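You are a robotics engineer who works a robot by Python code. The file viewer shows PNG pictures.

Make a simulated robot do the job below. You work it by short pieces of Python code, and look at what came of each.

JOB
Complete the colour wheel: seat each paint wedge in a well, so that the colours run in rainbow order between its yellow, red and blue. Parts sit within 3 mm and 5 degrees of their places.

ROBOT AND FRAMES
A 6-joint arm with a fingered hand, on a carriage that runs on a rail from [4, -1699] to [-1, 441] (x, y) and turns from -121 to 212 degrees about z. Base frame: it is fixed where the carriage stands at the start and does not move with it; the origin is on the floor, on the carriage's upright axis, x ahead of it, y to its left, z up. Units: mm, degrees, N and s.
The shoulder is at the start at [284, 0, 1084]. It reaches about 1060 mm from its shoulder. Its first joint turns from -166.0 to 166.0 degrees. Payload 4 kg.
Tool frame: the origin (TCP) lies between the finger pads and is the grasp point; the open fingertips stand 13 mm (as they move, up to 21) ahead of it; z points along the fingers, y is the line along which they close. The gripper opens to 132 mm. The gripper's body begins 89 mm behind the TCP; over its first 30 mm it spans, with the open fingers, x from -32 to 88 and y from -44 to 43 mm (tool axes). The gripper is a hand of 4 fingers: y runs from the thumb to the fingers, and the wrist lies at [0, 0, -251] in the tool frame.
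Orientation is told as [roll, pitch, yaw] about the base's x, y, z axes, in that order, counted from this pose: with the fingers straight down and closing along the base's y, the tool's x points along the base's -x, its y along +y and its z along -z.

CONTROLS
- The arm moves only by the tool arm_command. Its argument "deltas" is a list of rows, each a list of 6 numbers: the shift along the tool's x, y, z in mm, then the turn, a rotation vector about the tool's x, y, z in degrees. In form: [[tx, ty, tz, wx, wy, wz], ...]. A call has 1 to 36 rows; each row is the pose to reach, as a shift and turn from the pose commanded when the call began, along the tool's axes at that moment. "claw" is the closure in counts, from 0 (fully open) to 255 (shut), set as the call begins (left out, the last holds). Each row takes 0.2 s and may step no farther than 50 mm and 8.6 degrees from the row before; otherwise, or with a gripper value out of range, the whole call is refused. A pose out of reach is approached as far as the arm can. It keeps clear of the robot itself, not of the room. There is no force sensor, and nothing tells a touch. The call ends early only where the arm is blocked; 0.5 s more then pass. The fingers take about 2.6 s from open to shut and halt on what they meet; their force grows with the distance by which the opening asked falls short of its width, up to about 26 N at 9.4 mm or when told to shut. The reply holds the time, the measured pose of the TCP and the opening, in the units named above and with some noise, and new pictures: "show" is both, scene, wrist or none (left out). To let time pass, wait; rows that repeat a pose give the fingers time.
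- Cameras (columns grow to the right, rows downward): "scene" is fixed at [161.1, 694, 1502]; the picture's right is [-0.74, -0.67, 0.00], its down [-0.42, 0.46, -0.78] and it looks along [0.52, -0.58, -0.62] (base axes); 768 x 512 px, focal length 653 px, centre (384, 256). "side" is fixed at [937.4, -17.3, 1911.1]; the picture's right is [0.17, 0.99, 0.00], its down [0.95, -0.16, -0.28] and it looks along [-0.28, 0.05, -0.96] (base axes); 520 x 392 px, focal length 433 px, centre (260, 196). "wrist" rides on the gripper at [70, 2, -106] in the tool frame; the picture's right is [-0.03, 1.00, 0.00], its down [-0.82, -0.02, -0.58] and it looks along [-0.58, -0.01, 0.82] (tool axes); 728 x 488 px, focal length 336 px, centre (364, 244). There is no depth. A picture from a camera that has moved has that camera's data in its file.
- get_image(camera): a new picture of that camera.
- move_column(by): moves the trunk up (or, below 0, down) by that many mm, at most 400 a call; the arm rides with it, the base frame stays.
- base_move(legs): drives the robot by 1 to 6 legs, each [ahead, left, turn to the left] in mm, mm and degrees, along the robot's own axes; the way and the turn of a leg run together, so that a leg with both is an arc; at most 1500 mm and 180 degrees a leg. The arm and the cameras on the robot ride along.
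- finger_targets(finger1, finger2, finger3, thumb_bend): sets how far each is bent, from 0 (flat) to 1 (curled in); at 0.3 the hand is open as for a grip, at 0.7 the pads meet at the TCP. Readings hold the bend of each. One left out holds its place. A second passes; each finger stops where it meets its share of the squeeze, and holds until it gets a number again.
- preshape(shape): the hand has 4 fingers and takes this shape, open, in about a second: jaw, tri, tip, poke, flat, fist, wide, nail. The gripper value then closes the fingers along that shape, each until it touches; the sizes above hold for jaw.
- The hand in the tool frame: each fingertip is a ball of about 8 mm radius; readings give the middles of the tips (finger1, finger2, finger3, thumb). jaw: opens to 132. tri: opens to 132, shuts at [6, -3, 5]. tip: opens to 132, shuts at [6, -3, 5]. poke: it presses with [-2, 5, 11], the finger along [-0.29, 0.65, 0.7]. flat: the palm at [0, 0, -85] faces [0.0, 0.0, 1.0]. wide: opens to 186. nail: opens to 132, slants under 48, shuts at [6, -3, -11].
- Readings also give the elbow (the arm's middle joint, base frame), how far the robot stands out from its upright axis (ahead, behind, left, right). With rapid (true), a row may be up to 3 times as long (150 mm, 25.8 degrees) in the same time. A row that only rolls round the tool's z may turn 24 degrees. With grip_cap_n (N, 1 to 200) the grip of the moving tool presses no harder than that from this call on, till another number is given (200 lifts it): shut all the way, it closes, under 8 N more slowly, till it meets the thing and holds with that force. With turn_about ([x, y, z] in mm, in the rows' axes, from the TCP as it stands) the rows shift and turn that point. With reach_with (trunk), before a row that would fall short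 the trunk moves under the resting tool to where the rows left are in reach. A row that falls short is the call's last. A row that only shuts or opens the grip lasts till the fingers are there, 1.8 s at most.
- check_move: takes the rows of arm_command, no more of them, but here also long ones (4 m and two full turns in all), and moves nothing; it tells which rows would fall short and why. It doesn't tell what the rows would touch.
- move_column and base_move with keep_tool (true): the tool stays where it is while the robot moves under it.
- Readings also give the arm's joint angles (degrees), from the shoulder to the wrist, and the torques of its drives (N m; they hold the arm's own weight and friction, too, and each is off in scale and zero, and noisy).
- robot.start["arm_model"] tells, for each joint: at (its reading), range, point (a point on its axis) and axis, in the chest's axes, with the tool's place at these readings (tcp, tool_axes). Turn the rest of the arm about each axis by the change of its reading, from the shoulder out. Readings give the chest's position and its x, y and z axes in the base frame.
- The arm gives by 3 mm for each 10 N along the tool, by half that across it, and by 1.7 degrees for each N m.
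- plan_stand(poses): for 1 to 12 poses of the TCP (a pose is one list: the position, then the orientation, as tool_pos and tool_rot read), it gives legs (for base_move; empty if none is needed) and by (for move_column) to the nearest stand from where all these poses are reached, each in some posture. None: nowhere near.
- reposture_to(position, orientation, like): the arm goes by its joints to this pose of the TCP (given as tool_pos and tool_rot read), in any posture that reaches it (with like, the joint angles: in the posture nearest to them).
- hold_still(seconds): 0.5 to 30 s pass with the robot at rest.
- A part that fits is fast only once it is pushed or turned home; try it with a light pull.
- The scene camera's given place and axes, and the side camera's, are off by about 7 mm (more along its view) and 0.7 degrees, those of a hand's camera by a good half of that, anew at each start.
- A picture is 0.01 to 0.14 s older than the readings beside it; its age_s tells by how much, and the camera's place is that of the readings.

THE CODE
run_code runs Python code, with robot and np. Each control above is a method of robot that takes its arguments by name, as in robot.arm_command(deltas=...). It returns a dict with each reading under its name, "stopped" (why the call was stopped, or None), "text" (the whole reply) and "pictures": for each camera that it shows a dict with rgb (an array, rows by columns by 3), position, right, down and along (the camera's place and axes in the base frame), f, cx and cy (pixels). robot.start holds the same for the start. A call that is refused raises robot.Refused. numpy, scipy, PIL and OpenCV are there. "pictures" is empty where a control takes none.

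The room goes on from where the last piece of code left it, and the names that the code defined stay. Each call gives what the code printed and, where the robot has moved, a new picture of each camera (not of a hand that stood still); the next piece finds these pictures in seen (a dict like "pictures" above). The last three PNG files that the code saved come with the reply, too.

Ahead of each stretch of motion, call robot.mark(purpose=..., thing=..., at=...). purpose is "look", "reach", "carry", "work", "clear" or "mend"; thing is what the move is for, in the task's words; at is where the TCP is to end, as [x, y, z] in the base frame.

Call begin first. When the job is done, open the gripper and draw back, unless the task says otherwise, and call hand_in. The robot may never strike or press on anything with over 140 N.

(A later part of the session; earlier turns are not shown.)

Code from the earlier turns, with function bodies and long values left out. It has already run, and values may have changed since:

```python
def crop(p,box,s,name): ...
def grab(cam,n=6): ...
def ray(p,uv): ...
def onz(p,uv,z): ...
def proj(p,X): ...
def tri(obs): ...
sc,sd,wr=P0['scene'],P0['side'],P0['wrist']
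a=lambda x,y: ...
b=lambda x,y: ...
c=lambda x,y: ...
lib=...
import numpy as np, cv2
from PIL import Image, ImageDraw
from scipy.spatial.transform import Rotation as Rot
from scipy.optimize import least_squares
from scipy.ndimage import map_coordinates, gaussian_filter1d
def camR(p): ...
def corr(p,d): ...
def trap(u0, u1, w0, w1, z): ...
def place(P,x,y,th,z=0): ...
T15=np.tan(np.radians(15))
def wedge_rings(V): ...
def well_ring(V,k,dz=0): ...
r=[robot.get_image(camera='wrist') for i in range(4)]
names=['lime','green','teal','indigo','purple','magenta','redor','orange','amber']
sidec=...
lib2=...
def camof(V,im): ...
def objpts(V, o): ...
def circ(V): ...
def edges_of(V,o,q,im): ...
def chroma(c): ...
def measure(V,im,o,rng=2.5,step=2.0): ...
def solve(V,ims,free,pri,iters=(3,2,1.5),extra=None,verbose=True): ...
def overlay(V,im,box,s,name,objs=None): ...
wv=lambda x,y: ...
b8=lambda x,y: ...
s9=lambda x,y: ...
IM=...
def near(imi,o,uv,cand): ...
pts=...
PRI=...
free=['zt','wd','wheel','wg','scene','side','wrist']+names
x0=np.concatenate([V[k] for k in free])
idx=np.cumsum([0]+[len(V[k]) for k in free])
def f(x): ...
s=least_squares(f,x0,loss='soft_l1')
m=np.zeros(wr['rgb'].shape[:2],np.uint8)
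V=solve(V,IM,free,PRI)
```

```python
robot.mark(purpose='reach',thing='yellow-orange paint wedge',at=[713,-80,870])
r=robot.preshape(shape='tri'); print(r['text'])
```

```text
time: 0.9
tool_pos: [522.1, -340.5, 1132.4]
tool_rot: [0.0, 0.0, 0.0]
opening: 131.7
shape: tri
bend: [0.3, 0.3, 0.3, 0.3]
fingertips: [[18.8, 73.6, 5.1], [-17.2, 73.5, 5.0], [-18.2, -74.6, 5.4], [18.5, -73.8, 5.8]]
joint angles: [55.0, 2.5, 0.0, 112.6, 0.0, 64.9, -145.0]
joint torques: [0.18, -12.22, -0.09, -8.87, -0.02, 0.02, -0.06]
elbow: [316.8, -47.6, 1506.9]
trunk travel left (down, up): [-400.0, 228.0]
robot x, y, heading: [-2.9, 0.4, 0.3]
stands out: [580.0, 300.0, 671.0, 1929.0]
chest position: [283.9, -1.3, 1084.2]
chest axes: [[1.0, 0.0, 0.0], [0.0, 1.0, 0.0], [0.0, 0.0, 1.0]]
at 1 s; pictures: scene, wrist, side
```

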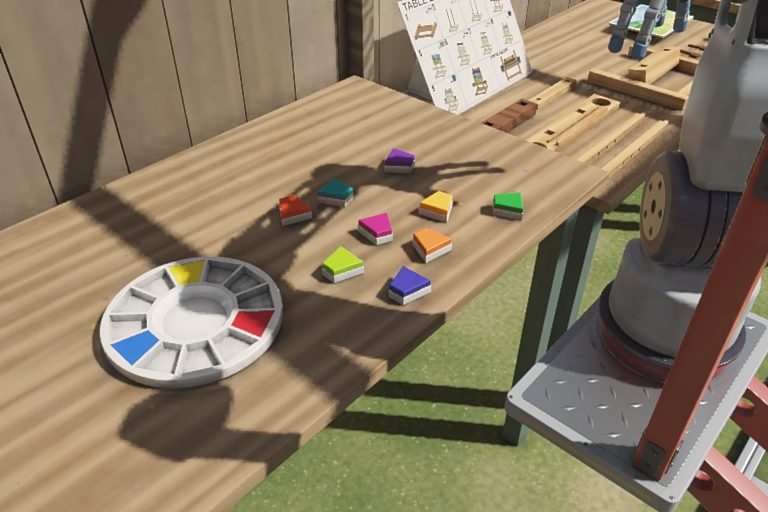

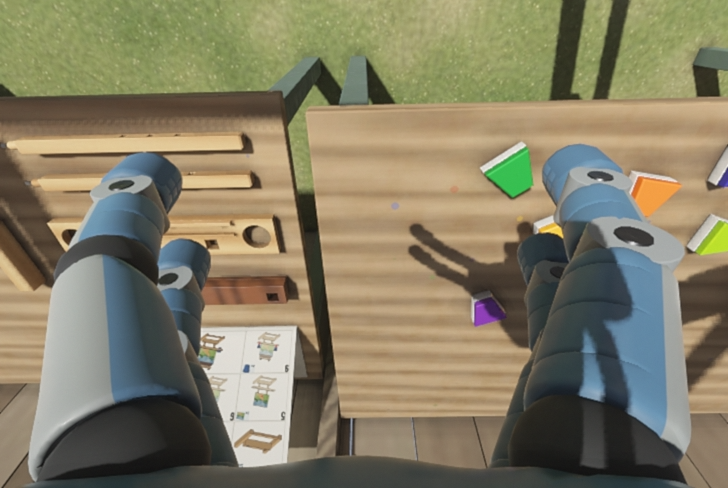

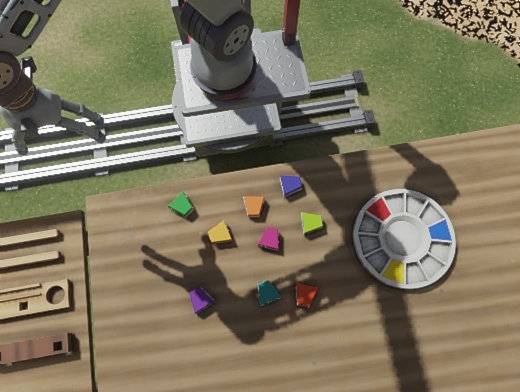

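```python
lib3=r'''
R0=np.diag([-1.,1,-1])
def Rof(rpy): return Rot.from_euler('xyz',rpy,degrees=True).as_matrix()@R0
def rows_of(path):
    R=Rof(CMD[3:]); out=[]
    for q in path:
        out.append([*(R.T@(q[:3]-CMD[:3])),*np.degrees(Rot.from_matrix(R.T@Rof(q[3:])).as_rotvec())])
    return [[round(float(x),3) for x in r] for r in out]
def plan(ways,v=44,w=8.2,blend=25,vend=None,vstart=None):
    # polyline through ways (6-vectors), corners rounded, eased in and out
    P=[CMD.copy()]+[np.array(q,float) for q in ways]
    pts=[P[0]]
    for i in range(1,len(P)-1):
        a,b,c=P[i-1],P[i],P[i+1]
        la,lc=np.linalg.norm((b-a)[:3])+1e-6,np.linalg.norm((c-b)[:3])+1e-6
        A=b+(a-b)*min(0.45,blend/la); C=b+(c-b)*min(0.45,blend/lc)
        for t in np.linspace(0,1,12): pts.append((1-t)**2*A+2*t*(1-t)*b+t*t*C)
    pts.append(P[-1]); pts=np.array(pts); d=np.diff(pts,axis=0)
    cost=np.maximum(np.linalg.norm(d[:,:3],axis=1)/v,np.linalg.norm(d[:,3:],axis=1)/w)+1e-9
    s=np.concatenate([[0],np.cumsum(cost)]); T=s[-1]
    for n in range(1,200):
        k=np.arange(n); wts=np.minimum(1,np.minimum((k+1)*(vstart or 0.4),(n-k)*(vend or 0.33)))
        if wts.sum()>=T: break
    u=np.cumsum(wts)/wts.sum()*T
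    return np.stack([np.interp(u,s,pts[:,j]) for j in range(6)],1)
def run(path,claw=None,show=None,**kw):
    global CMD,LAST
    path=np.atleast_2d(path)
    for i in range(0,len(path),36):
        seg=path[i:i+36]; a=dict(deltas=rows_of(seg),**kw)
        if claw is not None and i==0: a['claw']=int(claw)
        if show and i+36>=len(path): a['show']=show
        r=robot.arm_command(**a); LAST=r; CMD=seg[-1].copy()
        LOG.append((CMD.copy(),r))
        if r['stopped']: print('STOPPED',r['text']); raise RuntimeError('stopped')
    return r
def rep(r=None):
    r=r or LAST
    e=np.r_[r['tool_pos'],r['tool_rot']]-CMD; e[3:]=(e[3:]+180)%360-180
    print('t',r['time'],'cmd',CMD.round(1),'err',e.round(1),'open',r['opening'],'bend',r['bend'],'\n tips',r['fingertips'],'\n q',r['joint angles'],'tq',r['joint torques'])
'''
open('lib3.py','w').write(lib3); exec(lib3)
np.set_printoptions(suppress=True,linewidth=160)
CMD=np.array([522.1,-340.5,1131.5,0,0,0.]); LOG=[]
path=plan([[690,-110,1000,0,0,10],[713,-80,940,0,0,12.2]],blend=60)
print(len(path)); print(robot.check_move(deltas=rows_of(path))['text'])
robot.mark(purpose='reach',thing='yellow-orange paint wedge',at=[713,-80,870])
r=run(path,claw=105); rep()
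p=robot.get_image(camera='wrist')['pictures']['wrist']; print({k:v for k,v in p.items() if k!='rgb'})
```

```text
11
every row is in reach
fingertips at the last pose, as now bent (base frame): [[680.0, -12.0, 935.0], [715.0, -4.0, 935.0], [746.0, -149.0, 935.0], [711.0, -156.0, 935.0]]
t 3.5 cmd [713.  -80.  940.    0.    0.   12.2] err [ 0.6  1.6 -0.4 -0.1  0.  -0.2] open 77.7 bend [0.47, 0.47, 0.47, 0.47] 
 tips [[18.4, 47.6, 4.5], [-18.1, 46.7, 5.2], [-17.4, -46.9, 4.8], [18.3, -47.5, 6.0]] 
 q [10.5, 19.9, 0.0, 123.7, 0.0, 36.4, -112.7] tq [0.65, -17.69, 0.37, -6.34, 0.13, -0.06, -0.11]
{'position': array([ 644.8,  -91.2, 1044.1]), 'right': array([-0.1853,  0.9827,  0.0006]), 'down': array([0.8016, 0.1507, 0.5786]), 'along': array([ 0.5685,  0.1078, -0.8156]), 'f': 335.5, 'cx': 364.0, 'cy': 244.0, 'age_s': 0.039}
at 4 s; pictures: scene, wrist, side
```

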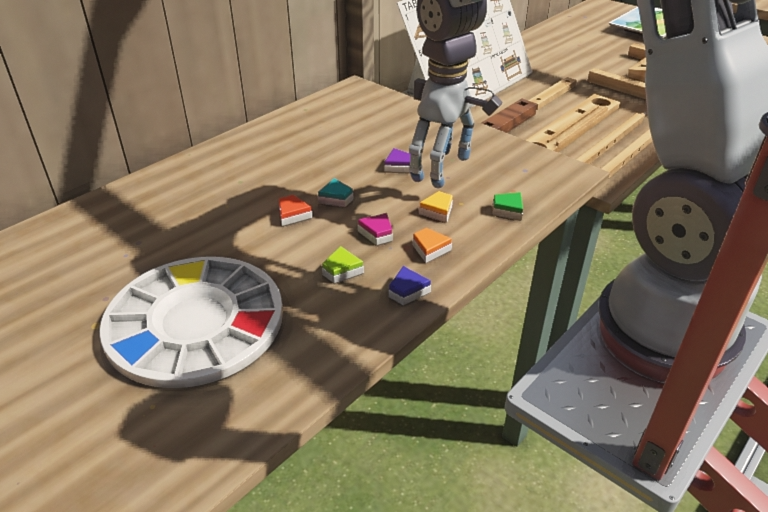

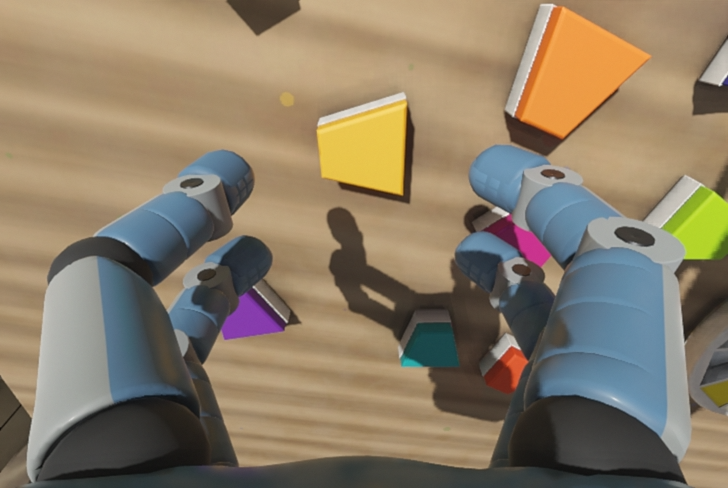

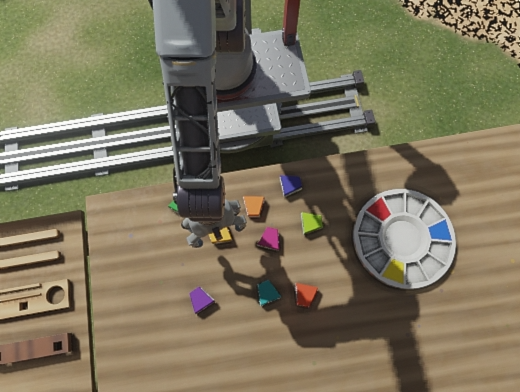

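```python
def polymask(polys,dil=5):
    m=np.zeros((488,728),np.uint8)
    for P in polys: cv2.fillPoly(m,[np.array(P,np.int32)],1)
    return cv2.dilate(m,np.ones((2*dil+1,2*dil+1),np.uint8))
M78=polymask([[(25,488),(45,265),(95,232),(165,185),(205,150),(240,152),(256,180),(235,215),(225,240),(255,234),(273,255),(262,280),(238,305),(205,365),(240,465),(364,455),(490,465),(525,360),(490,300),(455,262),(460,240),(485,230),(515,240),(500,207),(470,185),(475,155),(500,143),(545,158),(580,175),(620,215),(685,240),(692,488)]])
PD=(np.zeros(6),np.array([.5,.5,.5,.12,.12,.12]))
def addw(name,objs,mask,n=4):
    im={'name':name,'cam':'wrist','p':grab('wrist',n),'objs':objs,'mask':mask,'dk':'d_'+name,'cmd':CMD.copy(),'r':LAST,'rs':1.5}
    V['d_'+name]=np.zeros(6); PRI['d_'+name]=PD; return im
IM[2]['dk']='d_w0'; V['d_w0']=np.zeros(6); PRI['d_w0']=PD
IM.append(addw('w1',['amber','orange','lime','magenta','teal','purple','redor','indigo'],M78))
sc1=grab('scene',6); sd1=grab('side',6)
free=['zt','wd','wheel','wg','scene','side','wrist']+names+['d_w0','d_w1']
V=solve(V,IM,free,PRI,iters=(6,3,2,1.5))
overlay(V,IM[3],(200,0,728,400),2.4,'a.png')
# well depth overlay
I=crop(sc,(100,300,270,385),7,'b.png'); D=ImageDraw.Draw(I); q=camof(V,IM[0])
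for k in [1,2,3,10,11]:
    for dz,col in [(-10,(255,0,0)),(-14,(0,160,0))]:
        U=(proj(q,well_ring(V,k,dz))-[100,300])*7
        for u in U: D.ellipse([u[0]-2,u[1]-2,u[0]+2,u[1]+2],fill=col)
I.save('b.png')
```

```text
zt [842.02] +- [3.21]
wd [48.96 20.6  13.53 23.08  0.85  0.27] +- [0.29 0.14 0.28 0.33 0.14 0.01]
wheel [799.68 369.69  89.38 860.97] +- [2.91 2.72 0.19 3.18]
wg [ 62.65 111.62   2.61 115.  ] +- [0.32 0.42 0.13 9.  ]
scene [ 5.75  4.23  2.77 -0.15  0.3  -0.  ] +- [3.42 2.77 3.6  0.09 0.17 0.12]
side [ 0.87  1.13 -1.24  0.17  0.11  0.41] +- [3.93 4.19 3.76 0.24 0.21 0.2 ]
wrist [-0.07  0.82 -1.54 -0.12  0.19 -0.08] +- [2.26 2.19 3.31 0.13 0.14 0.15]
lime [722.73 153.39 -94.84] +- [2.71 2.39 0.73]
green [ 623.34 -160.02 -143.66] +- [2.72 2.29 0.85]
teal [869.33  12.27  11.73] +- [3.02 2.52 0.84]
indigo [615.57 121.94 -88.63] +- [2.58 2.27 0.99]
purple [ 857.3  -147.63   23.3 ] +- [3.1  2.54 0.97]
magenta [742.65  43.17 -23.73] +- [2.78 2.36 1.35]
redor [893.85  99.69 157.62] +- [3.07 2.62 1.28]
orange [656.8   16.7  169.34] +- [2.64 2.24 0.4 ]
amber [711.29 -79.41 102.25] +- [2.76 2.32 0.47]
d_w0 [ 0.14 -0.01 -0.13  0.    0.04  0.02] +- [0.48 0.48 0.49 0.1  0.09 0.09]
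d_w1 [-0.14  0.04  0.1  -0.02 -0.01 -0.04] +- [0.48 0.47 0.49 0.1  0.1  0.09]
{'sc0': (756, 0.15), 'sd0': (365, 0.13), 'w0': (168, 0.13), 'w1': (252, 0.13)}
at 4 s; pictures: a.png, b.png
```

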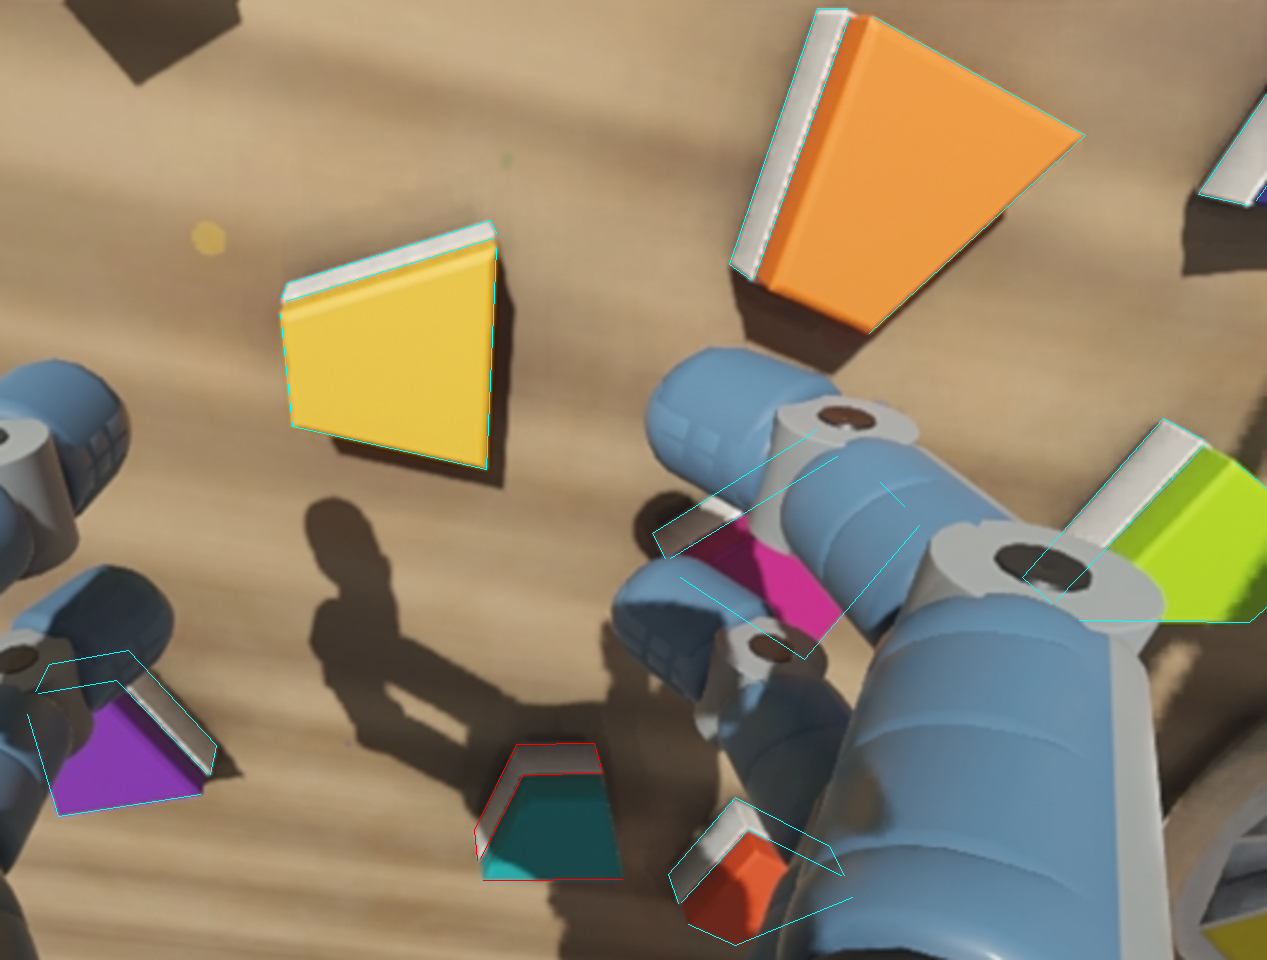

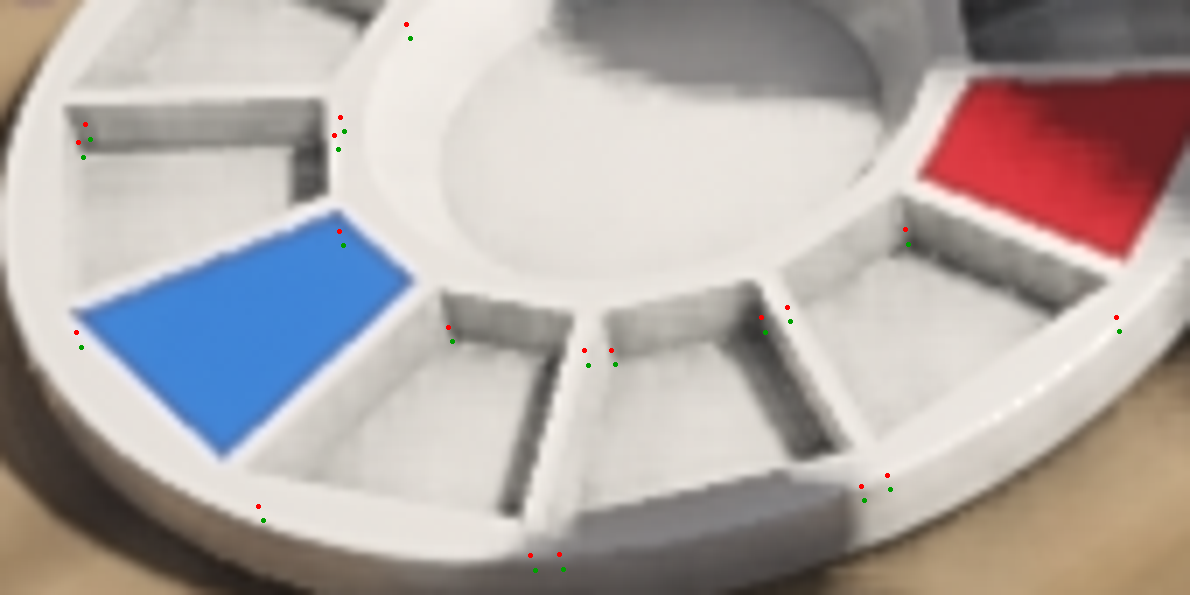

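```python
def ball_sil(q,X,rad):
    d=X-q['position']; D=np.linalg.norm(d); d=d/D
    e1=np.cross(d,[0,1,0.3]); e1/=np.linalg.norm(e1); e2=np.cross(d,e1); a=np.linspace(0,2*np.pi,60)
    rr=rad*D/np.sqrt(D*D-rad*rad)
    return proj(q,X+rr*(np.outer(np.cos(a),e1)+np.outer(np.sin(a),e2)))
def tips_world(r,tips=None): return np.array(r['tool_pos'])+np.array(tips if tips is not None else r['fingertips'])@Rof(r['tool_rot']).T
def tipov(q,rgb,r,box,s,name,rad=8,tips=None):
    I=crop(rgb,box,s,name); D=ImageDraw.Draw(I)
    for X in tips_world(r,tips):
        U=(ball_sil(q,X,rad)-box[:2])*s; D.line([tuple(u) for u in U],fill=(255,0,0))
    I.save(name)
tp=[[18,47,5],[-18,47,5],[-18,-47,5],[18,-47,5]]
tipov(camof(V,IM[3]),IM[3]['p']['rgb'],LAST,(170,120,570,320),3,'a.png',tips=tp)
tipov(corr(sc1,V['scene']),sc1['rgb'],LAST,(395,110,495,200),10,'b.png',tips=tp)
tipov(corr(sd1,V['side']),sd1['rgb'],LAST,(175,190,255,255),12,'c.png',tips=tp)
```

```text
at 4 s; pictures: a.png, b.png, c.png
```

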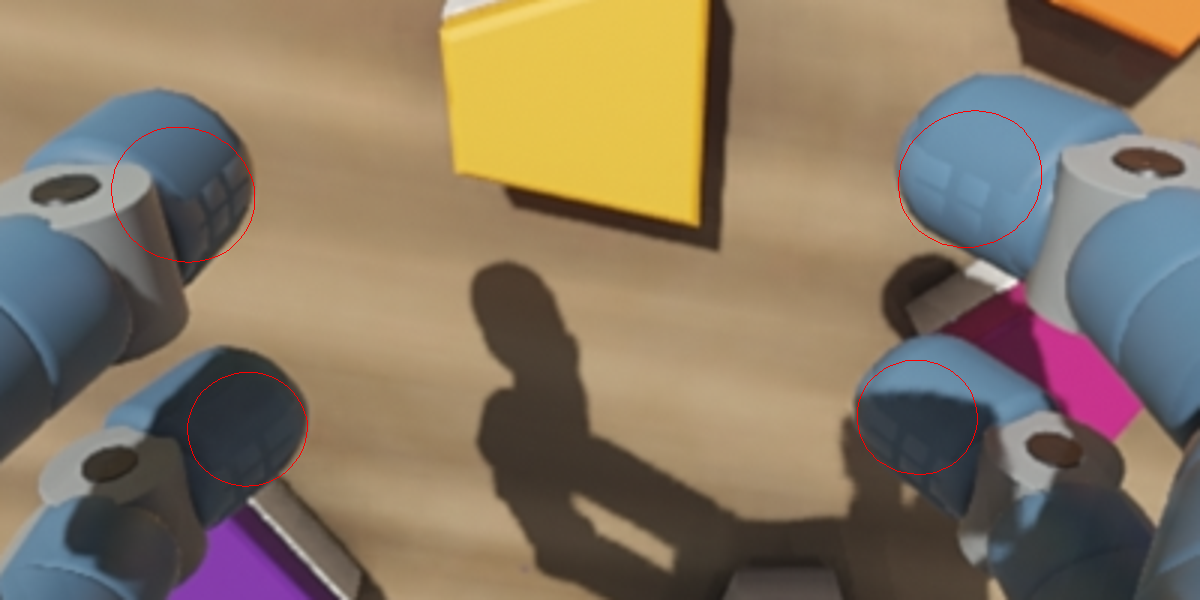

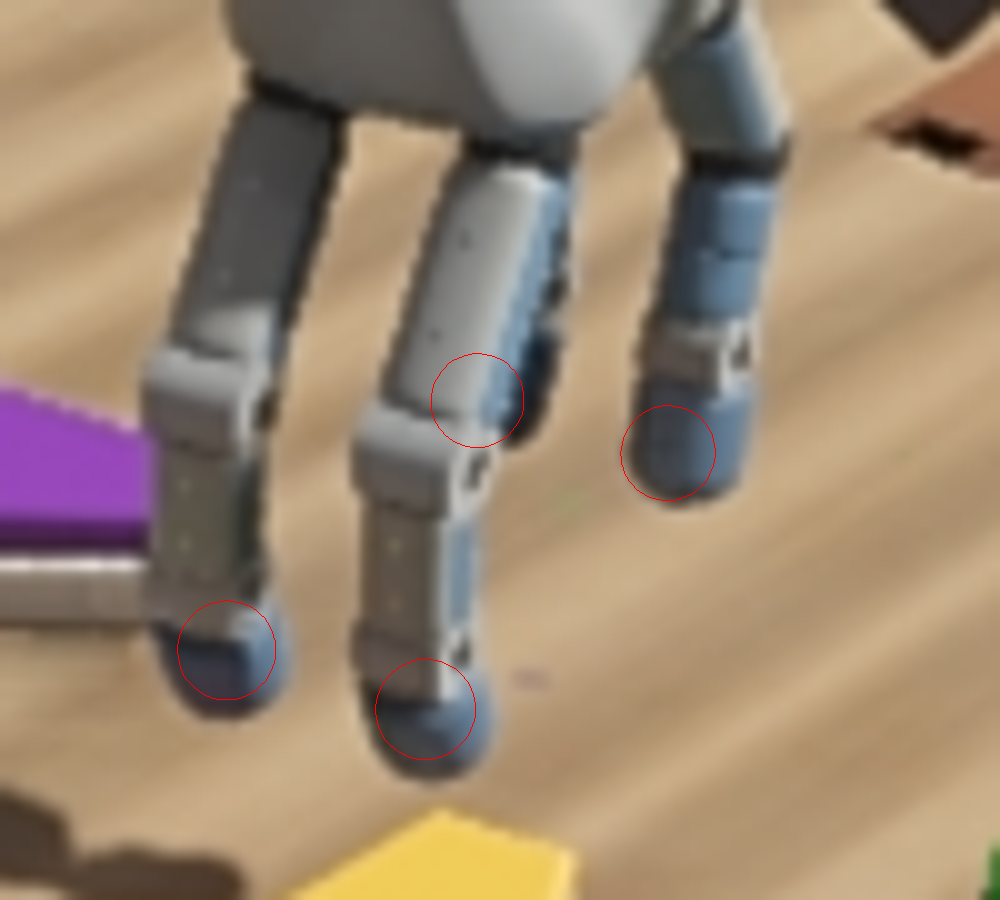

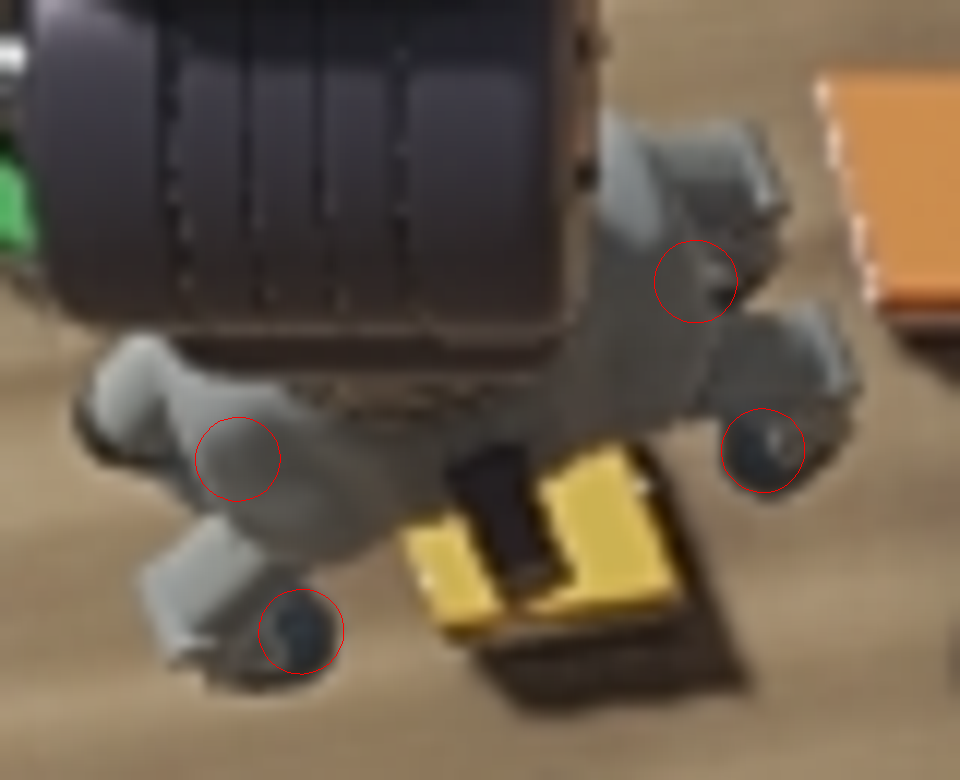

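```python
# fingertip pseudo-observations for the hand camera (pixels of the tips' middles)
q=camof(V,IM[3]); TW=tips_world(LAST,tp); TU=proj(q,TW)+np.array([[-0.3,-6],[-0.7,-4.5],[0.3,-5.5],[0,-6.3]])
def tipres(W): return ((proj(corr(IM[3]['p'],W['wrist']),TW)-TU)/np.array([1.3,3.0])).ravel()
V=solve(V,IM,free,PRI,iters=(2,1.5),extra=tipres)
WELL={'indigo':1,'purple':2,'magenta':3,'redor':5,'orange':6,'amber':7,'lime':9,'green':10,'teal':11}
def wellpose(V,n):
    x,y,th,z=V['wheel']; a=th+30*WELL[n]; r=(V['wg'][0]+V['wg'][1])/2
    return np.array([x+r*np.cos(np.radians(a)),y+r*np.sin(np.radians(a)),a])
def tcp_for(w,psi,off=(18,0)):
    return w[:2]-(Rof([0,0,psi])@np.array([off[0],off[1],0]))[:2]
def j6(xy,psi): return -90+np.degrees(np.arctan2(xy[1]+1.3,xy[0]-283.9))-psi
def pdist(X,P):
    return -cv2.pointPolygonTest(P[:,:2].astype(np.float32),(float(X[0]),float(X[1])),True)
opts={}
for n in names:
    opts[n]=[]; wp=wellpose(V,n)
    for s in (1,-1):
        for k in (-2,-1,0,1):
            g=V[n][2]-90*s+360*k; xy=tcp_for(V[n],g)
            if abs(j6(xy,g))>165: continue
            cl={}
            for m in names:
                if m!=n:
                    T=(np.array(tp)@Rof([0,0,g]).T)[:,:2]+xy
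                    cl[m]=min(pdist(t,objpts(V,m)[:4]) for t in T)-10
            for kk in (-2,-1,0,1):
                pl=wp[2]-90*s+360*kk; xy2=tcp_for(wp,pl)
                if abs(j6(xy2,pl))<=165 and abs(pl-g)<215:
                    blk={m:round(v,1) for m,v in cl.items() if v<7}
                    opts[n].append((s,g,pl,xy,xy2,blk)); print(n,s,round(g),round(pl),blk)
import functools
@functools.lru_cache(None)
def best(done,n,i):
    if len(done)==9: return 0,()
    _,_,pl,_,xy2,_=opts[n][i]; b_=(1e9,())
    for m in names:
        if m in done: continue
        for j,(s,g,p2,xy,xy3,blk) in enumerate(opts[m]):
            if any(k not in done for k in blk): continue
            cst=max(abs(g-pl)/8.2,np.linalg.norm(xy-xy2)/44)+max(abs(g-p2)/8.2,np.linalg.norm(xy-xy3)/44)
            t,rest=best(done|frozenset([m]),m,j)
            if t+cst<b_[0]: b_=(t+cst,((m,j),)+rest)
    return b_
i0=[i for i,o in enumerate(opts['amber']) if o[0]==1 and abs(o[1]-12)<5]
for i in i0:
    t,seq=best(frozenset(['amber']),'amber',i); print(opts['amber'][i][:3],t,[(m,opts[m][j][0],round(opts[m][j][1]),round(opts[m][j][2])) for m,j in seq])
```

```text
zt [843.29] +- [1.12]
wd [49.   20.61 13.53 23.07  0.85  0.27] +- [0.29 0.14 0.28 0.32 0.14 0.01]
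wheel [800.97 370.09  89.43 862.23] +- [1.67 1.72 0.18 1.24]
wg [ 62.67 111.66   2.61 115.  ] +- [0.31 0.39 0.13 9.  ]
scene [ 5.13  2.82  2.28 -0.15  0.27 -0.03] +- [3.16 2.01 3.27 0.09 0.16 0.11]
side [ 1.29  1.61 -3.14  0.14  0.11  0.36] +- [3.81 4.09 3.01 0.22 0.2  0.19]
wrist [-0.22  2.92 -1.71 -0.13  0.21 -0.12] +- [0.42 0.63 0.67 0.13 0.13 0.14]
lime [724.17 153.64 -94.75] +- [1.13 1.15 0.73]
green [ 624.97 -159.97 -143.62] +- [0.82 0.61 0.85]
teal [870.88  12.58  11.8 ] +- [1.25 1.01 0.84]
indigo [616.98 122.11 -88.61] +- [1.05 1.08 0.99]
purple [ 859.02 -147.38   23.35] +- [1.21 0.85 0.97]
magenta [744.19  43.41 -23.74] +- [1.08 0.95 1.34]
redor [895.37 100.05 157.67] +- [1.43 1.26 1.28]
orange [658.32  16.86 169.38] +- [0.87 0.76 0.39]
amber [712.9  -79.24 102.3 ] +- [0.84 0.63 0.47]
d_w0 [ 0.16  0.   -0.12  0.    0.04  0.03] +- [0.48 0.48 0.49 0.1  0.09 0.09]
d_w1 [-0.16  0.    0.1  -0.01 -0.01 -0.04] +- [0.48 0.47 0.49 0.1  0.1  0.09]
{'sc0': (755, 0.15), 'sd0': (364, 0.14), 'w0': (168, 0.13), 'w1': (251, 0.12)}
lime 1 -185 -91 {}
lime -1 -5 89 {}
green 1 -234 -61 {}
teal 1 -78 -31 {}
indigo 1 -179 29 {}
indigo -1 1 -151 {}
purple 1 -67 59 {}
purple -1 -247 -121 {}
magenta 1 -114 89 {'orange': -6.4}
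magenta -1 66 -91 {}
redor -1 -112 -31 {}
orange -1 -101 -1 {}
amber 1 12 -151 {}
amber -1 -168 29 {}
(1, np.float64(12.297435588433757), np.float64(-150.57106389494504)) 182.23520892790978 [('redor', -1, -112, -31), ('lime', -1, -5, 89), ('magenta', -1, 66, -91), ('orange', -1, -101, -1), ('purple', 1, -67, 59), ('indigo', -1, 1, -151), ('green', 1, -234, -61), ('teal', 1, -78, -31)]
at 4 s; pictures: none, as the robot has not moved
```

```python
OFF=np.array([0.3,0.8,0.2,0,0,-0.1])   # true minus commanded
HG=18.5
def grasp_pose(n,g):
    psi=g+((V[n][2]-90-g+90)%180-90)
    return np.r_[tcp_for(V[n],psi),V['zt'][0]+HG+5,0,0,psi]-OFF
G=grasp_pose('amber',12); print(G)
robot.mark(purpose='reach',thing='yellow-orange paint wedge',at=G[:3].round().tolist())
r=run(plan([G+[0,0,30,0,0,0],G],v=30,blend=15)); rep()
w2=addw('w2',['amber','orange','magenta','teal','redor'],M78)
overlay(V,w2,(150,80,600,380),2.6,'a.png')
sc2=grab('scene',4)
tipov(corr(sc2,V['scene']),sc2['rgb'],LAST,(380,150,480,250),10,'b.png',tips=tp)
```

```text
[730.18235783 -76.20782694 866.58769346   0.           0.          12.39743559]
t 4.9 cmd [730.2 -76.2 866.6   0.    0.   12.4] err [ 0.4 -1.1 -0.8 -0.1 -0.1 -0.4] open 77.7 bend [0.47, 0.47, 0.47, 0.47] 
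 tips [[18.4, 47.6, 4.5], [-18.1, 46.7, 5.2], [-17.4, -46.9, 4.8], [18.3, -47.5, 6.0]] 
 q [9.9, 29.6, 0.0, 123.0, 0.2, 27.3, -112.1] tq [0.57, -20.75, 0.25, -5.34, 0.01, -0.07, -0.15]
at 5 s; pictures: scene, wrist, side, a.png, b.png
```

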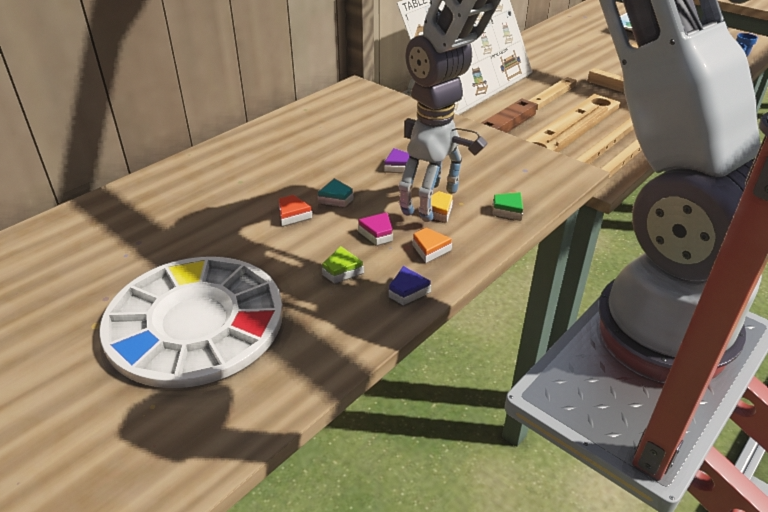

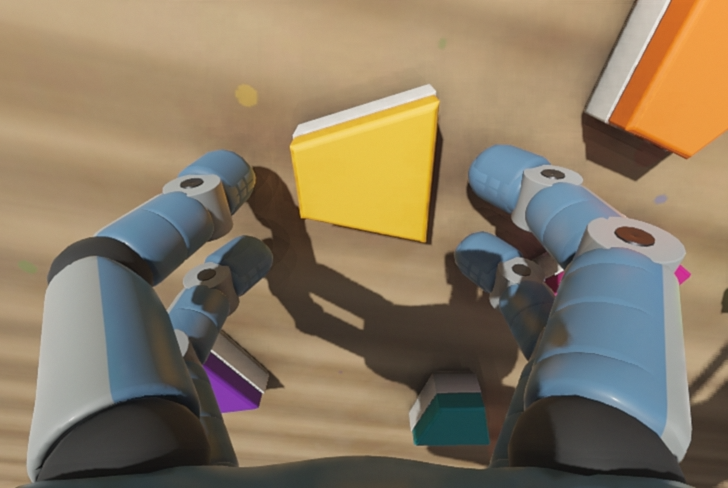

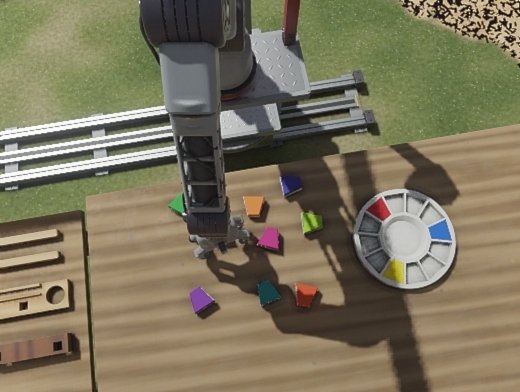

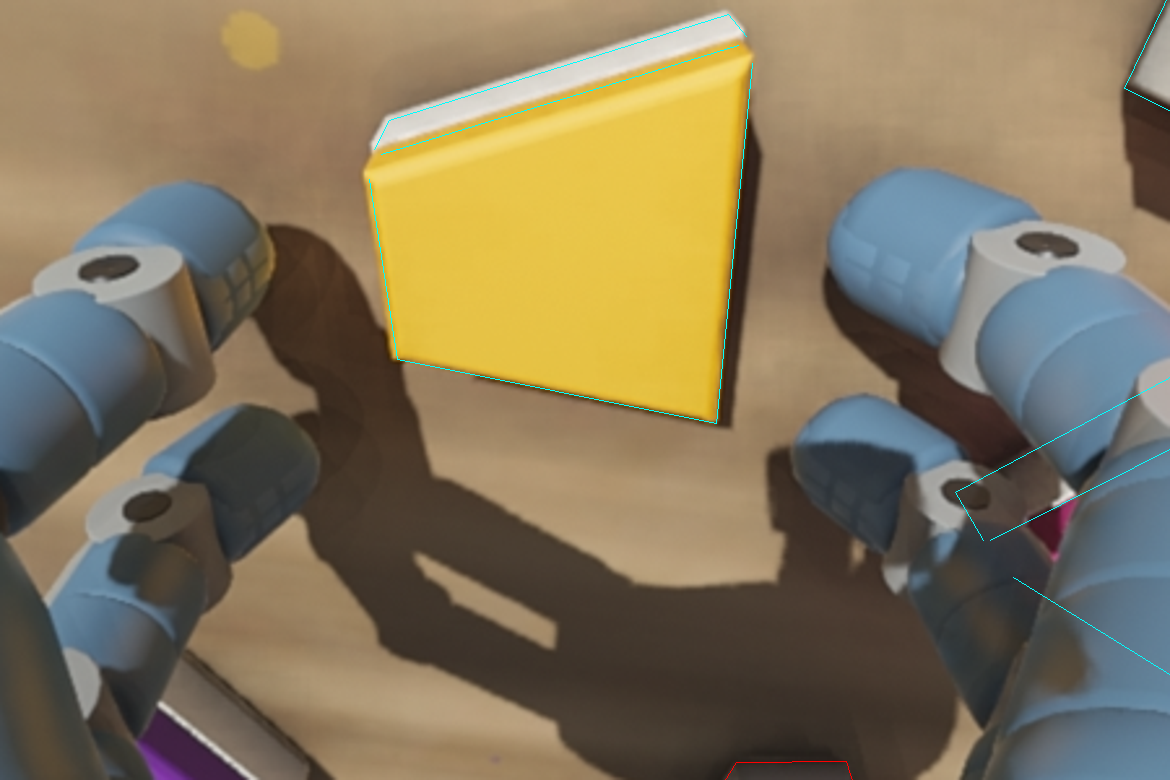

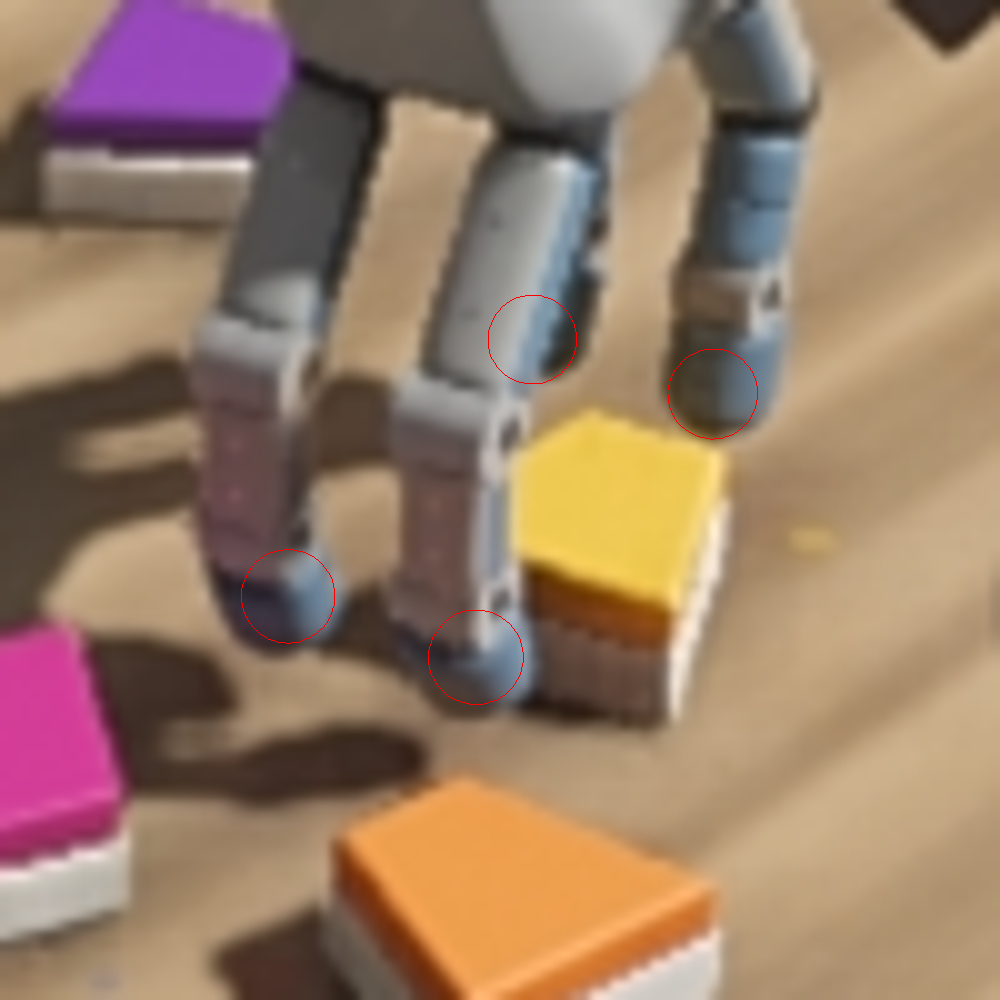

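```python
src=open('lib2.py').read()
src=src.replace("""        d=U[j]-U[i]; l=np.linalg.norm(d)
""","""        d=U[j]-U[i]; l=np.linalg.norm(d); nv=bevn(P,i,j,q) if kind=='top' else np.zeros(3)
""").replace("u=proj(q,P[i]*(1-s)+P[j]*s)","u=proj(q,P[i]*(1-s)+P[j]*s+nv*V['wd'][6])").replace("wt*min(1,m[k]/25)))","wt*min(1,m[k]/25),*nv))")
src=src.replace("+P[m[:,1].astype(int)]*m[:,2:3]","+P[m[:,1].astype(int)]*m[:,2:3]+m[:,8:11]*W['wd'][6]")
src=src.replace("for i,j,_,kind in E: D.line([*U[i],*U[j]],","for i,j,_,kind in E: D.line([float(t) for t in ((proj(q,P[[i,j]]+(bevn(P,i,j,q)*V['wd'][6] if kind=='top' else 0))-box[:2])*s).ravel()],")
src+='''
def bevn(P,i,j,q):
    n=np.cross(P[j]-P[i],P[i]-q['position']); n/=np.linalg.norm(n)
    return n if n@(P[i]-P[12:16].mean(0))>0 else -n
def wedge_rings(V):
    L,wm,hb,H,e,sl,bv=V['wd']; k=np.sqrt(1+sl*sl)
    ring=lambda e,z: trap(-L/2+e,L/2-e,wm-e*k-sl*(L/2-e),wm-e*k+sl*(L/2-e),z)
    return np.stack([ring(0,0),ring(0,hb),ring(e,hb),ring(e+bv,H-bv)])
'''
open('lib2.py','w').write(src); exec(src)
V['wd']=np.r_[V['wd'][:3],23.8,0.6,T15,1.5]; PRI['wd']=(V['wd'].copy(),np.array([5,5,5,5,.6,.01,1]))
IM.append(w2); free+=['d_w2']
V=solve(V,IM,free,PRI,iters=(3,2,1.5),extra=tipres)
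def toolpose(V,im):
    # true tool pose from a picture's own pose correction
    r=im['r']; Rt=Rof(r['tool_rot']); pt=np.array(r['tool_pos'])
    q0=corr(im['p'],V['wrist']); q=camof(V,im); dR=camR(q)@camR(q0).T
    return dR@Rt, q['position']+dR@(pt-q0['position'])
def wedge_frame(v,zt=None):
    R=Rot.from_euler('z',v[2],degrees=True).as_matrix()
    if len(v)==6: R=R@Rot.from_rotvec(np.radians([v[4],v[5],0])).as_matrix()
    return R,np.array([v[0],v[1],v[3] if len(v)>3 else zt])
Rt,pt=toolpose(V,w2); Rw,pw=wedge_frame(V['amber'],V['zt'][0]); print(Rt.T@(pw-pt),(Rt.T@Rw).round(3))
overlay(V,w2,(250,60,480,260),5,'a.png')
```

```text
zt [844.16] +- [0.93]
wd [48.78 20.52 13.52 24.01  0.69  0.27  1.81] +- [0.2  0.1  0.24 0.48 0.1  0.   0.83]
wheel [800.17 368.62  89.42 862.92] +- [1.53 1.45 0.18 1.11]
wg [ 62.51 111.36   2.6  115.  ] +- [0.29 0.36 0.13 9.  ]
scene [ 5.29  2.44  4.59 -0.13  0.31 -0.03] +- [3.12 1.88 2.99 0.09 0.16 0.1 ]
side [ 0.74  1.14 -1.03  0.14  0.1   0.38] +- [3.81 4.09 2.88 0.22 0.2  0.19]
wrist [-0.27  2.94 -1.72 -0.12  0.23 -0.12] +- [0.4  0.62 0.67 0.11 0.13 0.14]
lime [723.51 152.79 -94.8 ] +- [0.99 0.94 0.72]
green [ 624.52 -160.17 -143.62] +- [0.75 0.54 0.9 ]
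teal [869.76  11.96  11.89] +- [1.05 0.8  0.57]
indigo [616.68 121.33 -88.63] +- [0.93 0.92 1.01]
purple [ 857.91 -147.59   23.38] +- [1.02 0.7  1.01]
magenta [743.36  42.77 -23.61] +- [0.96 0.79 1.45]
redor [894.2   99.28 157.59] +- [1.23 1.03 1.29]
orange [657.84  16.36 169.34] +- [0.74 0.61 0.36]
amber [712.35 -79.53 102.31] +- [0.71 0.48 0.3 ]
d_w0 [ 0.19  0.   -0.12  0.01  0.04  0.04] +- [0.48 0.47 0.48 0.09 0.09 0.08]
d_w1 [-0.33 -0.17 -0.39  0.01 -0.02 -0.03] +- [0.38 0.38 0.35 0.08 0.09 0.08]
d_w2 [ 0.15  0.17  0.48 -0.02  0.02 -0.02] +- [0.39 0.38 0.39 0.08 0.1  0.09]
{'sc0': (743, 0.16), 'sd0': (361, 0.14), 'w0': (167, 0.15), 'w1': (248, 0.11), 'w2': (137, 0.14)}
[18.8097135   1.46868961 21.32846236] [[ 0.005  1.    -0.002]
 [ 1.    -0.005 -0.002]
 [-0.002 -0.002 -1.   ]]
at 5 s; pictures: a.png
```

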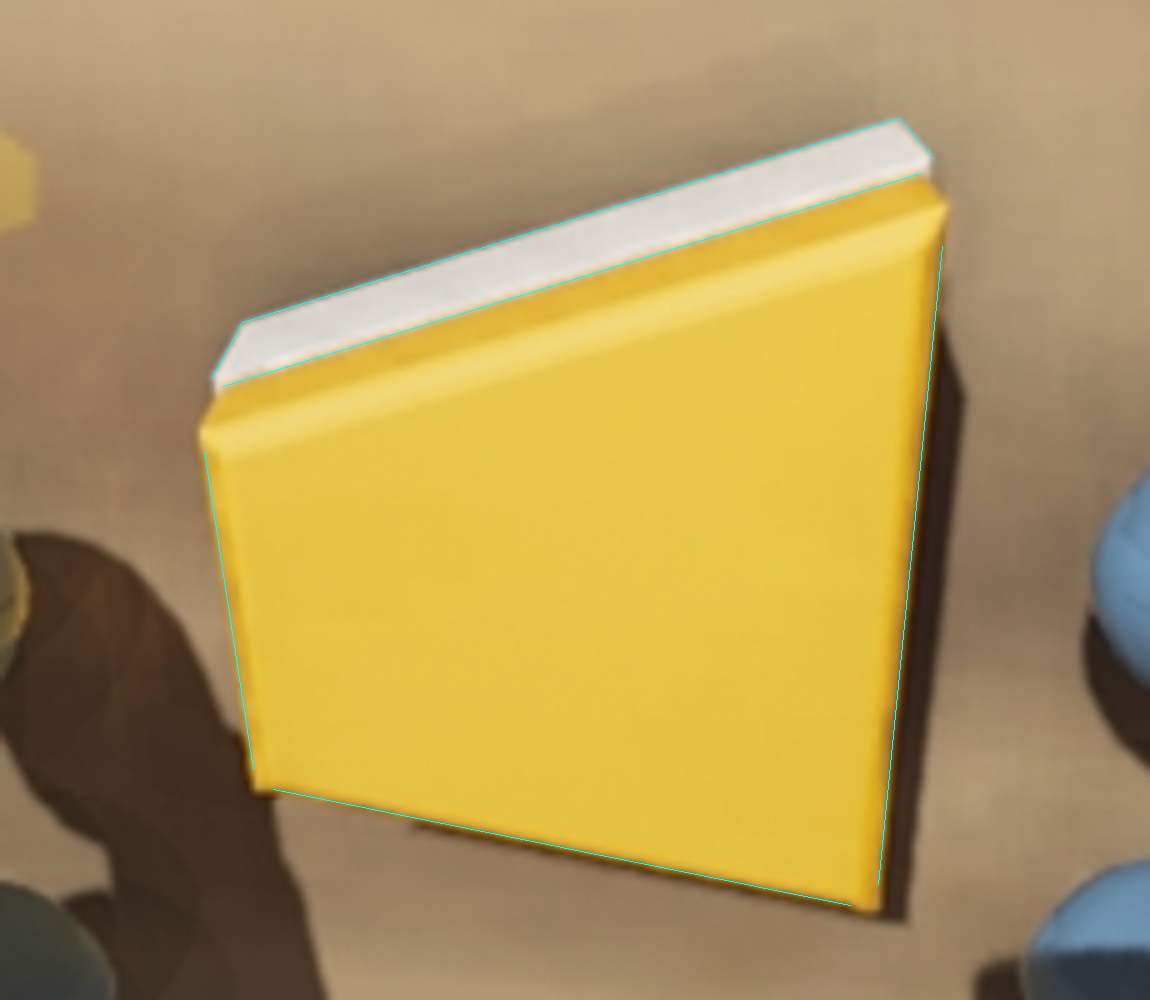

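```python
OFF=np.array([0.4,0.1,-0.4,0,0,-0.2])
G=CMD.copy(); G[:3]+=Rof(CMD[3:])@np.array([0.6,1.2,-2.0])
run([G])
r=robot.finger_targets(finger1=0.6,thumb_bend=0.6); LAST=r; rep(); print(r['text'])
```

```text
t 6.7 cmd [729.3 -75.2 868.6   0.    0.   12.4] err [ 0.2 -1.5  1.1  0.  -0.1 -0.4] open 43.2 bend [0.54, 0.47, 0.47, 0.6] 
 tips [[17.9, 33.5, 6.8], [-18.1, 46.7, 5.2], [-17.4, -46.9, 4.8], [18.0, -25.4, 6.1]] 
 q [9.7, 29.2, 0.0, 123.1, 0.3, 27.6, -112.1] tq [0.01, -18.68, 0.13, -4.99, 0.2, 0.09, -0.09]
time: 6.7
tool_pos: [729.5, -76.7, 869.7]
tool_rot: [0.0, -0.1, 12.0]
opening: 43.2
shape: fingers
bend: [0.54, 0.47, 0.47, 0.6]
fingertips: [[17.9, 33.5, 6.8], [-18.1, 46.7, 5.2], [-17.4, -46.9, 4.8], [18.0, -25.4, 6.1]]
joint angles: [9.7, 29.2, 0.0, 123.1, 0.3, 27.6, -112.1]
joint torques: [0.01, -18.68, 0.13, -4.99, 0.2, 0.09, -0.09]
elbow: [523.7, -42.7, 1437.8]
trunk travel left (down, up): [-400.0, 228.0]
robot x, y, heading: [-2.9, 0.4, 0.3]
stands out: [785.0, 300.0, 671.0, 1929.0]
chest position: [283.9, -1.3, 1084.3]
chest axes: [[1.0, 0.0, 0.0001], [0.0, 1.0, 0.0], [-0.0001, 0.0, 1.0]]
at 7 s; pictures: scene, wrist, side
```

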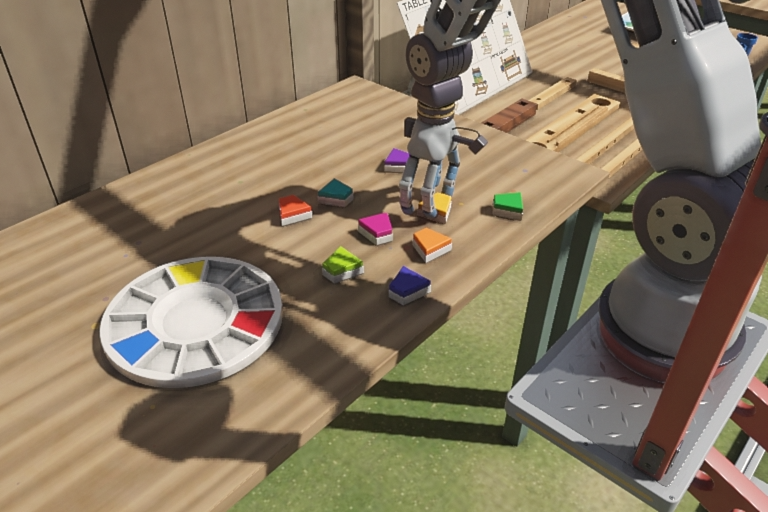

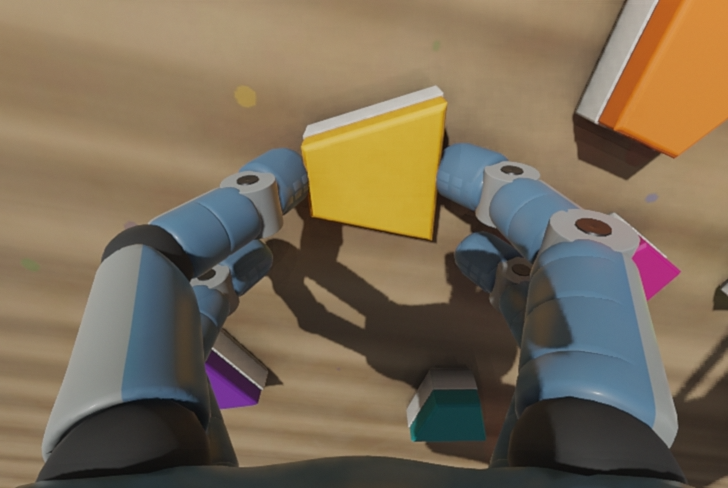

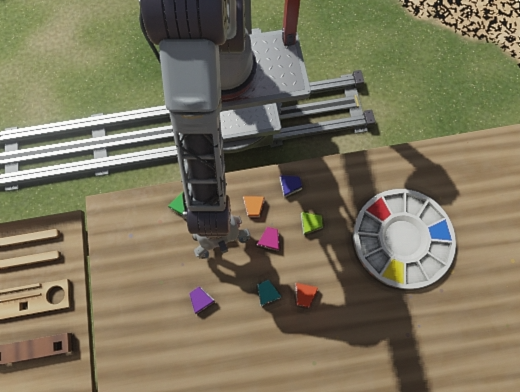

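```python
MG=polymask([[(35,488),(45,440),(100,255),(110,235),(150,218),(222,180),(255,158),(285,147),(303,153),(306,175),(300,200),(280,215),(280,235),(273,255),(262,280),(238,305),(205,365),(240,465),(364,455),(490,465),(525,360),(490,300),(455,262),(460,240),(485,230),(475,212),(442,195),(440,160),(455,144),(495,152),(535,168),(580,208),(635,222),(680,430),(692,488)]],3)
def frame2v(R,p):
    yaw=np.degrees(np.arctan2(R[1,0]-R[0,1],R[0,0]+R[1,1])); rv=np.degrees(Rot.from_matrix(Rot.from_euler('z',-yaw,degrees=True).as_matrix()@R).as_rotvec())
    return np.array([p[0],p[1],yaw,p[2],rv[0],rv[1]])
def inhand(im,Rh,ph,tilt=3.0,it=(4,2,1.5),verbose=False):
    Rt,pt=toolpose(V,im); V['held']=frame2v(Rt@Rh,pt+Rt@ph)
    i2=dict(im); i2['objs']=['held']
    pr={'held':(V['held'].copy(),np.array([5,5,5,3,tilt,tilt]))}
    solve(V,[i2],['held'],pr,iters=it,verbose=verbose)
    Rw,pw=wedge_frame(V['held']); return Rt.T@Rw,Rt.T@(pw-pt)
def RH0(s): return np.array([[0,s,0],[s,0,0],[0,0,-1.]])
def showh(Rh,ph,s): print('in hand: pos',ph.round(2),'rot (tool axes)',np.degrees(Rot.from_matrix(Rh@RH0(s).T).as_rotvec()).round(2))
g1=addw('g1',['orange','teal','purple','magenta'],MG)
Rh,ph=inhand(g1,RH0(1),np.array([18,4,23.5]),verbose=True); showh(Rh,ph,1)
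overlay(V,g1,(250,60,480,260),5,'a.png',['held'])
def place_pose(n,Rh,ph,h,psi_hint,level=False):
    # tool pose that puts the held wedge's bottom h above the rim over its well
    wp=wellpose(V,n); Rw=Rot.from_euler('z',wp[2],degrees=True).as_matrix()
    Rt=Rw@Rh.T; e=Rot.from_matrix(Rt@R0.T).as_euler('xyz',degrees=True)
    if not level: e[:2]=0; Rt=Rof(e)
    e[2]=psi_hint+((e[2]-psi_hint+180)%360-180)
    return np.r_[np.array([wp[0],wp[1],V['wheel'][3]+h])-Rt@ph,e]
T=place_pose('amber',Rh,ph,14,-151)-OFF; print(T)
up=CMD+[0,0,60,0,0,0]; up[5]-=4
path=plan([up,np.r_[T[:2],T[2]+38,0,0,T[5]+6],T],blend=30)
print(len(path),robot.check_move(deltas=rows_of(path))['text']); print(path.round(0))
```

```text
held [711.8  -76.98 102.19 843.53  -0.11   0.44] +- [0.22 0.24 0.43 0.3  0.67 1.01]
{'g1': (44, 0.04)}
in hand: pos [17.42  3.4  26.14] rot (tool axes) [ 0.44 -0.01 -0.19]
[ 825.61213892  287.25523522  903.46336303    0.            0.         -150.57822347]
23 every row is in reach
fingertips at the last pose, as now bent (base frame): [[858.0, 266.0, 897.0], [833.0, 237.0, 899.0], [787.0, 319.0, 899.0], [829.0, 318.0, 898.0]]
[[ 729.  -75.  886.    0.    0.   11.]
 [ 730.  -71.  918.    0.    0.    8.]
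 [ 735.  -54.  929.    0.    0.   -0.]
 [ 740.  -35.  930.    0.    0.   -8.]
 [ 745.  -17.  931.    0.    0.  -16.]
 [ 750.    2.  931.    0.    0.  -24.]
 [ 755.   21.  932.    0.    0.  -32.]
 [ 760.   40.  933.    0.    0.  -40.]
 [ 765.   59.  933.    0.    0.  -48.]
 [ 770.   77.  934.    0.    0.  -56.]
 [ 775.   96.  935.    0.    0.  -64.]
 [ 780.  115.  935.    0.    0.  -72.]
 [ 785.  134.  936.    0.    0.  -80.]
 [ 790.  153.  937.    0.    0.  -88.]
 [ 795.  172.  937.    0.    0.  -96.]
 [ 800.  190.  938.    0.    0. -104.]
 [ 805.  209.  939.    0.    0. -112.]
 [ 810.  228.  939.    0.    0. -120.]
 [ 815.  247.  940.    0.    0. -128.]
 [ 820.  265.  940.    0.    0. -135.]
 [ 824.  282.  935.    0.    0. -143.]
 [ 826.  287.  918.    0.    0. -148.]
 [ 826.  287.  903.    0.    0. -151.]]
at 7 s; pictures: scene, wrist, side, a.png
```

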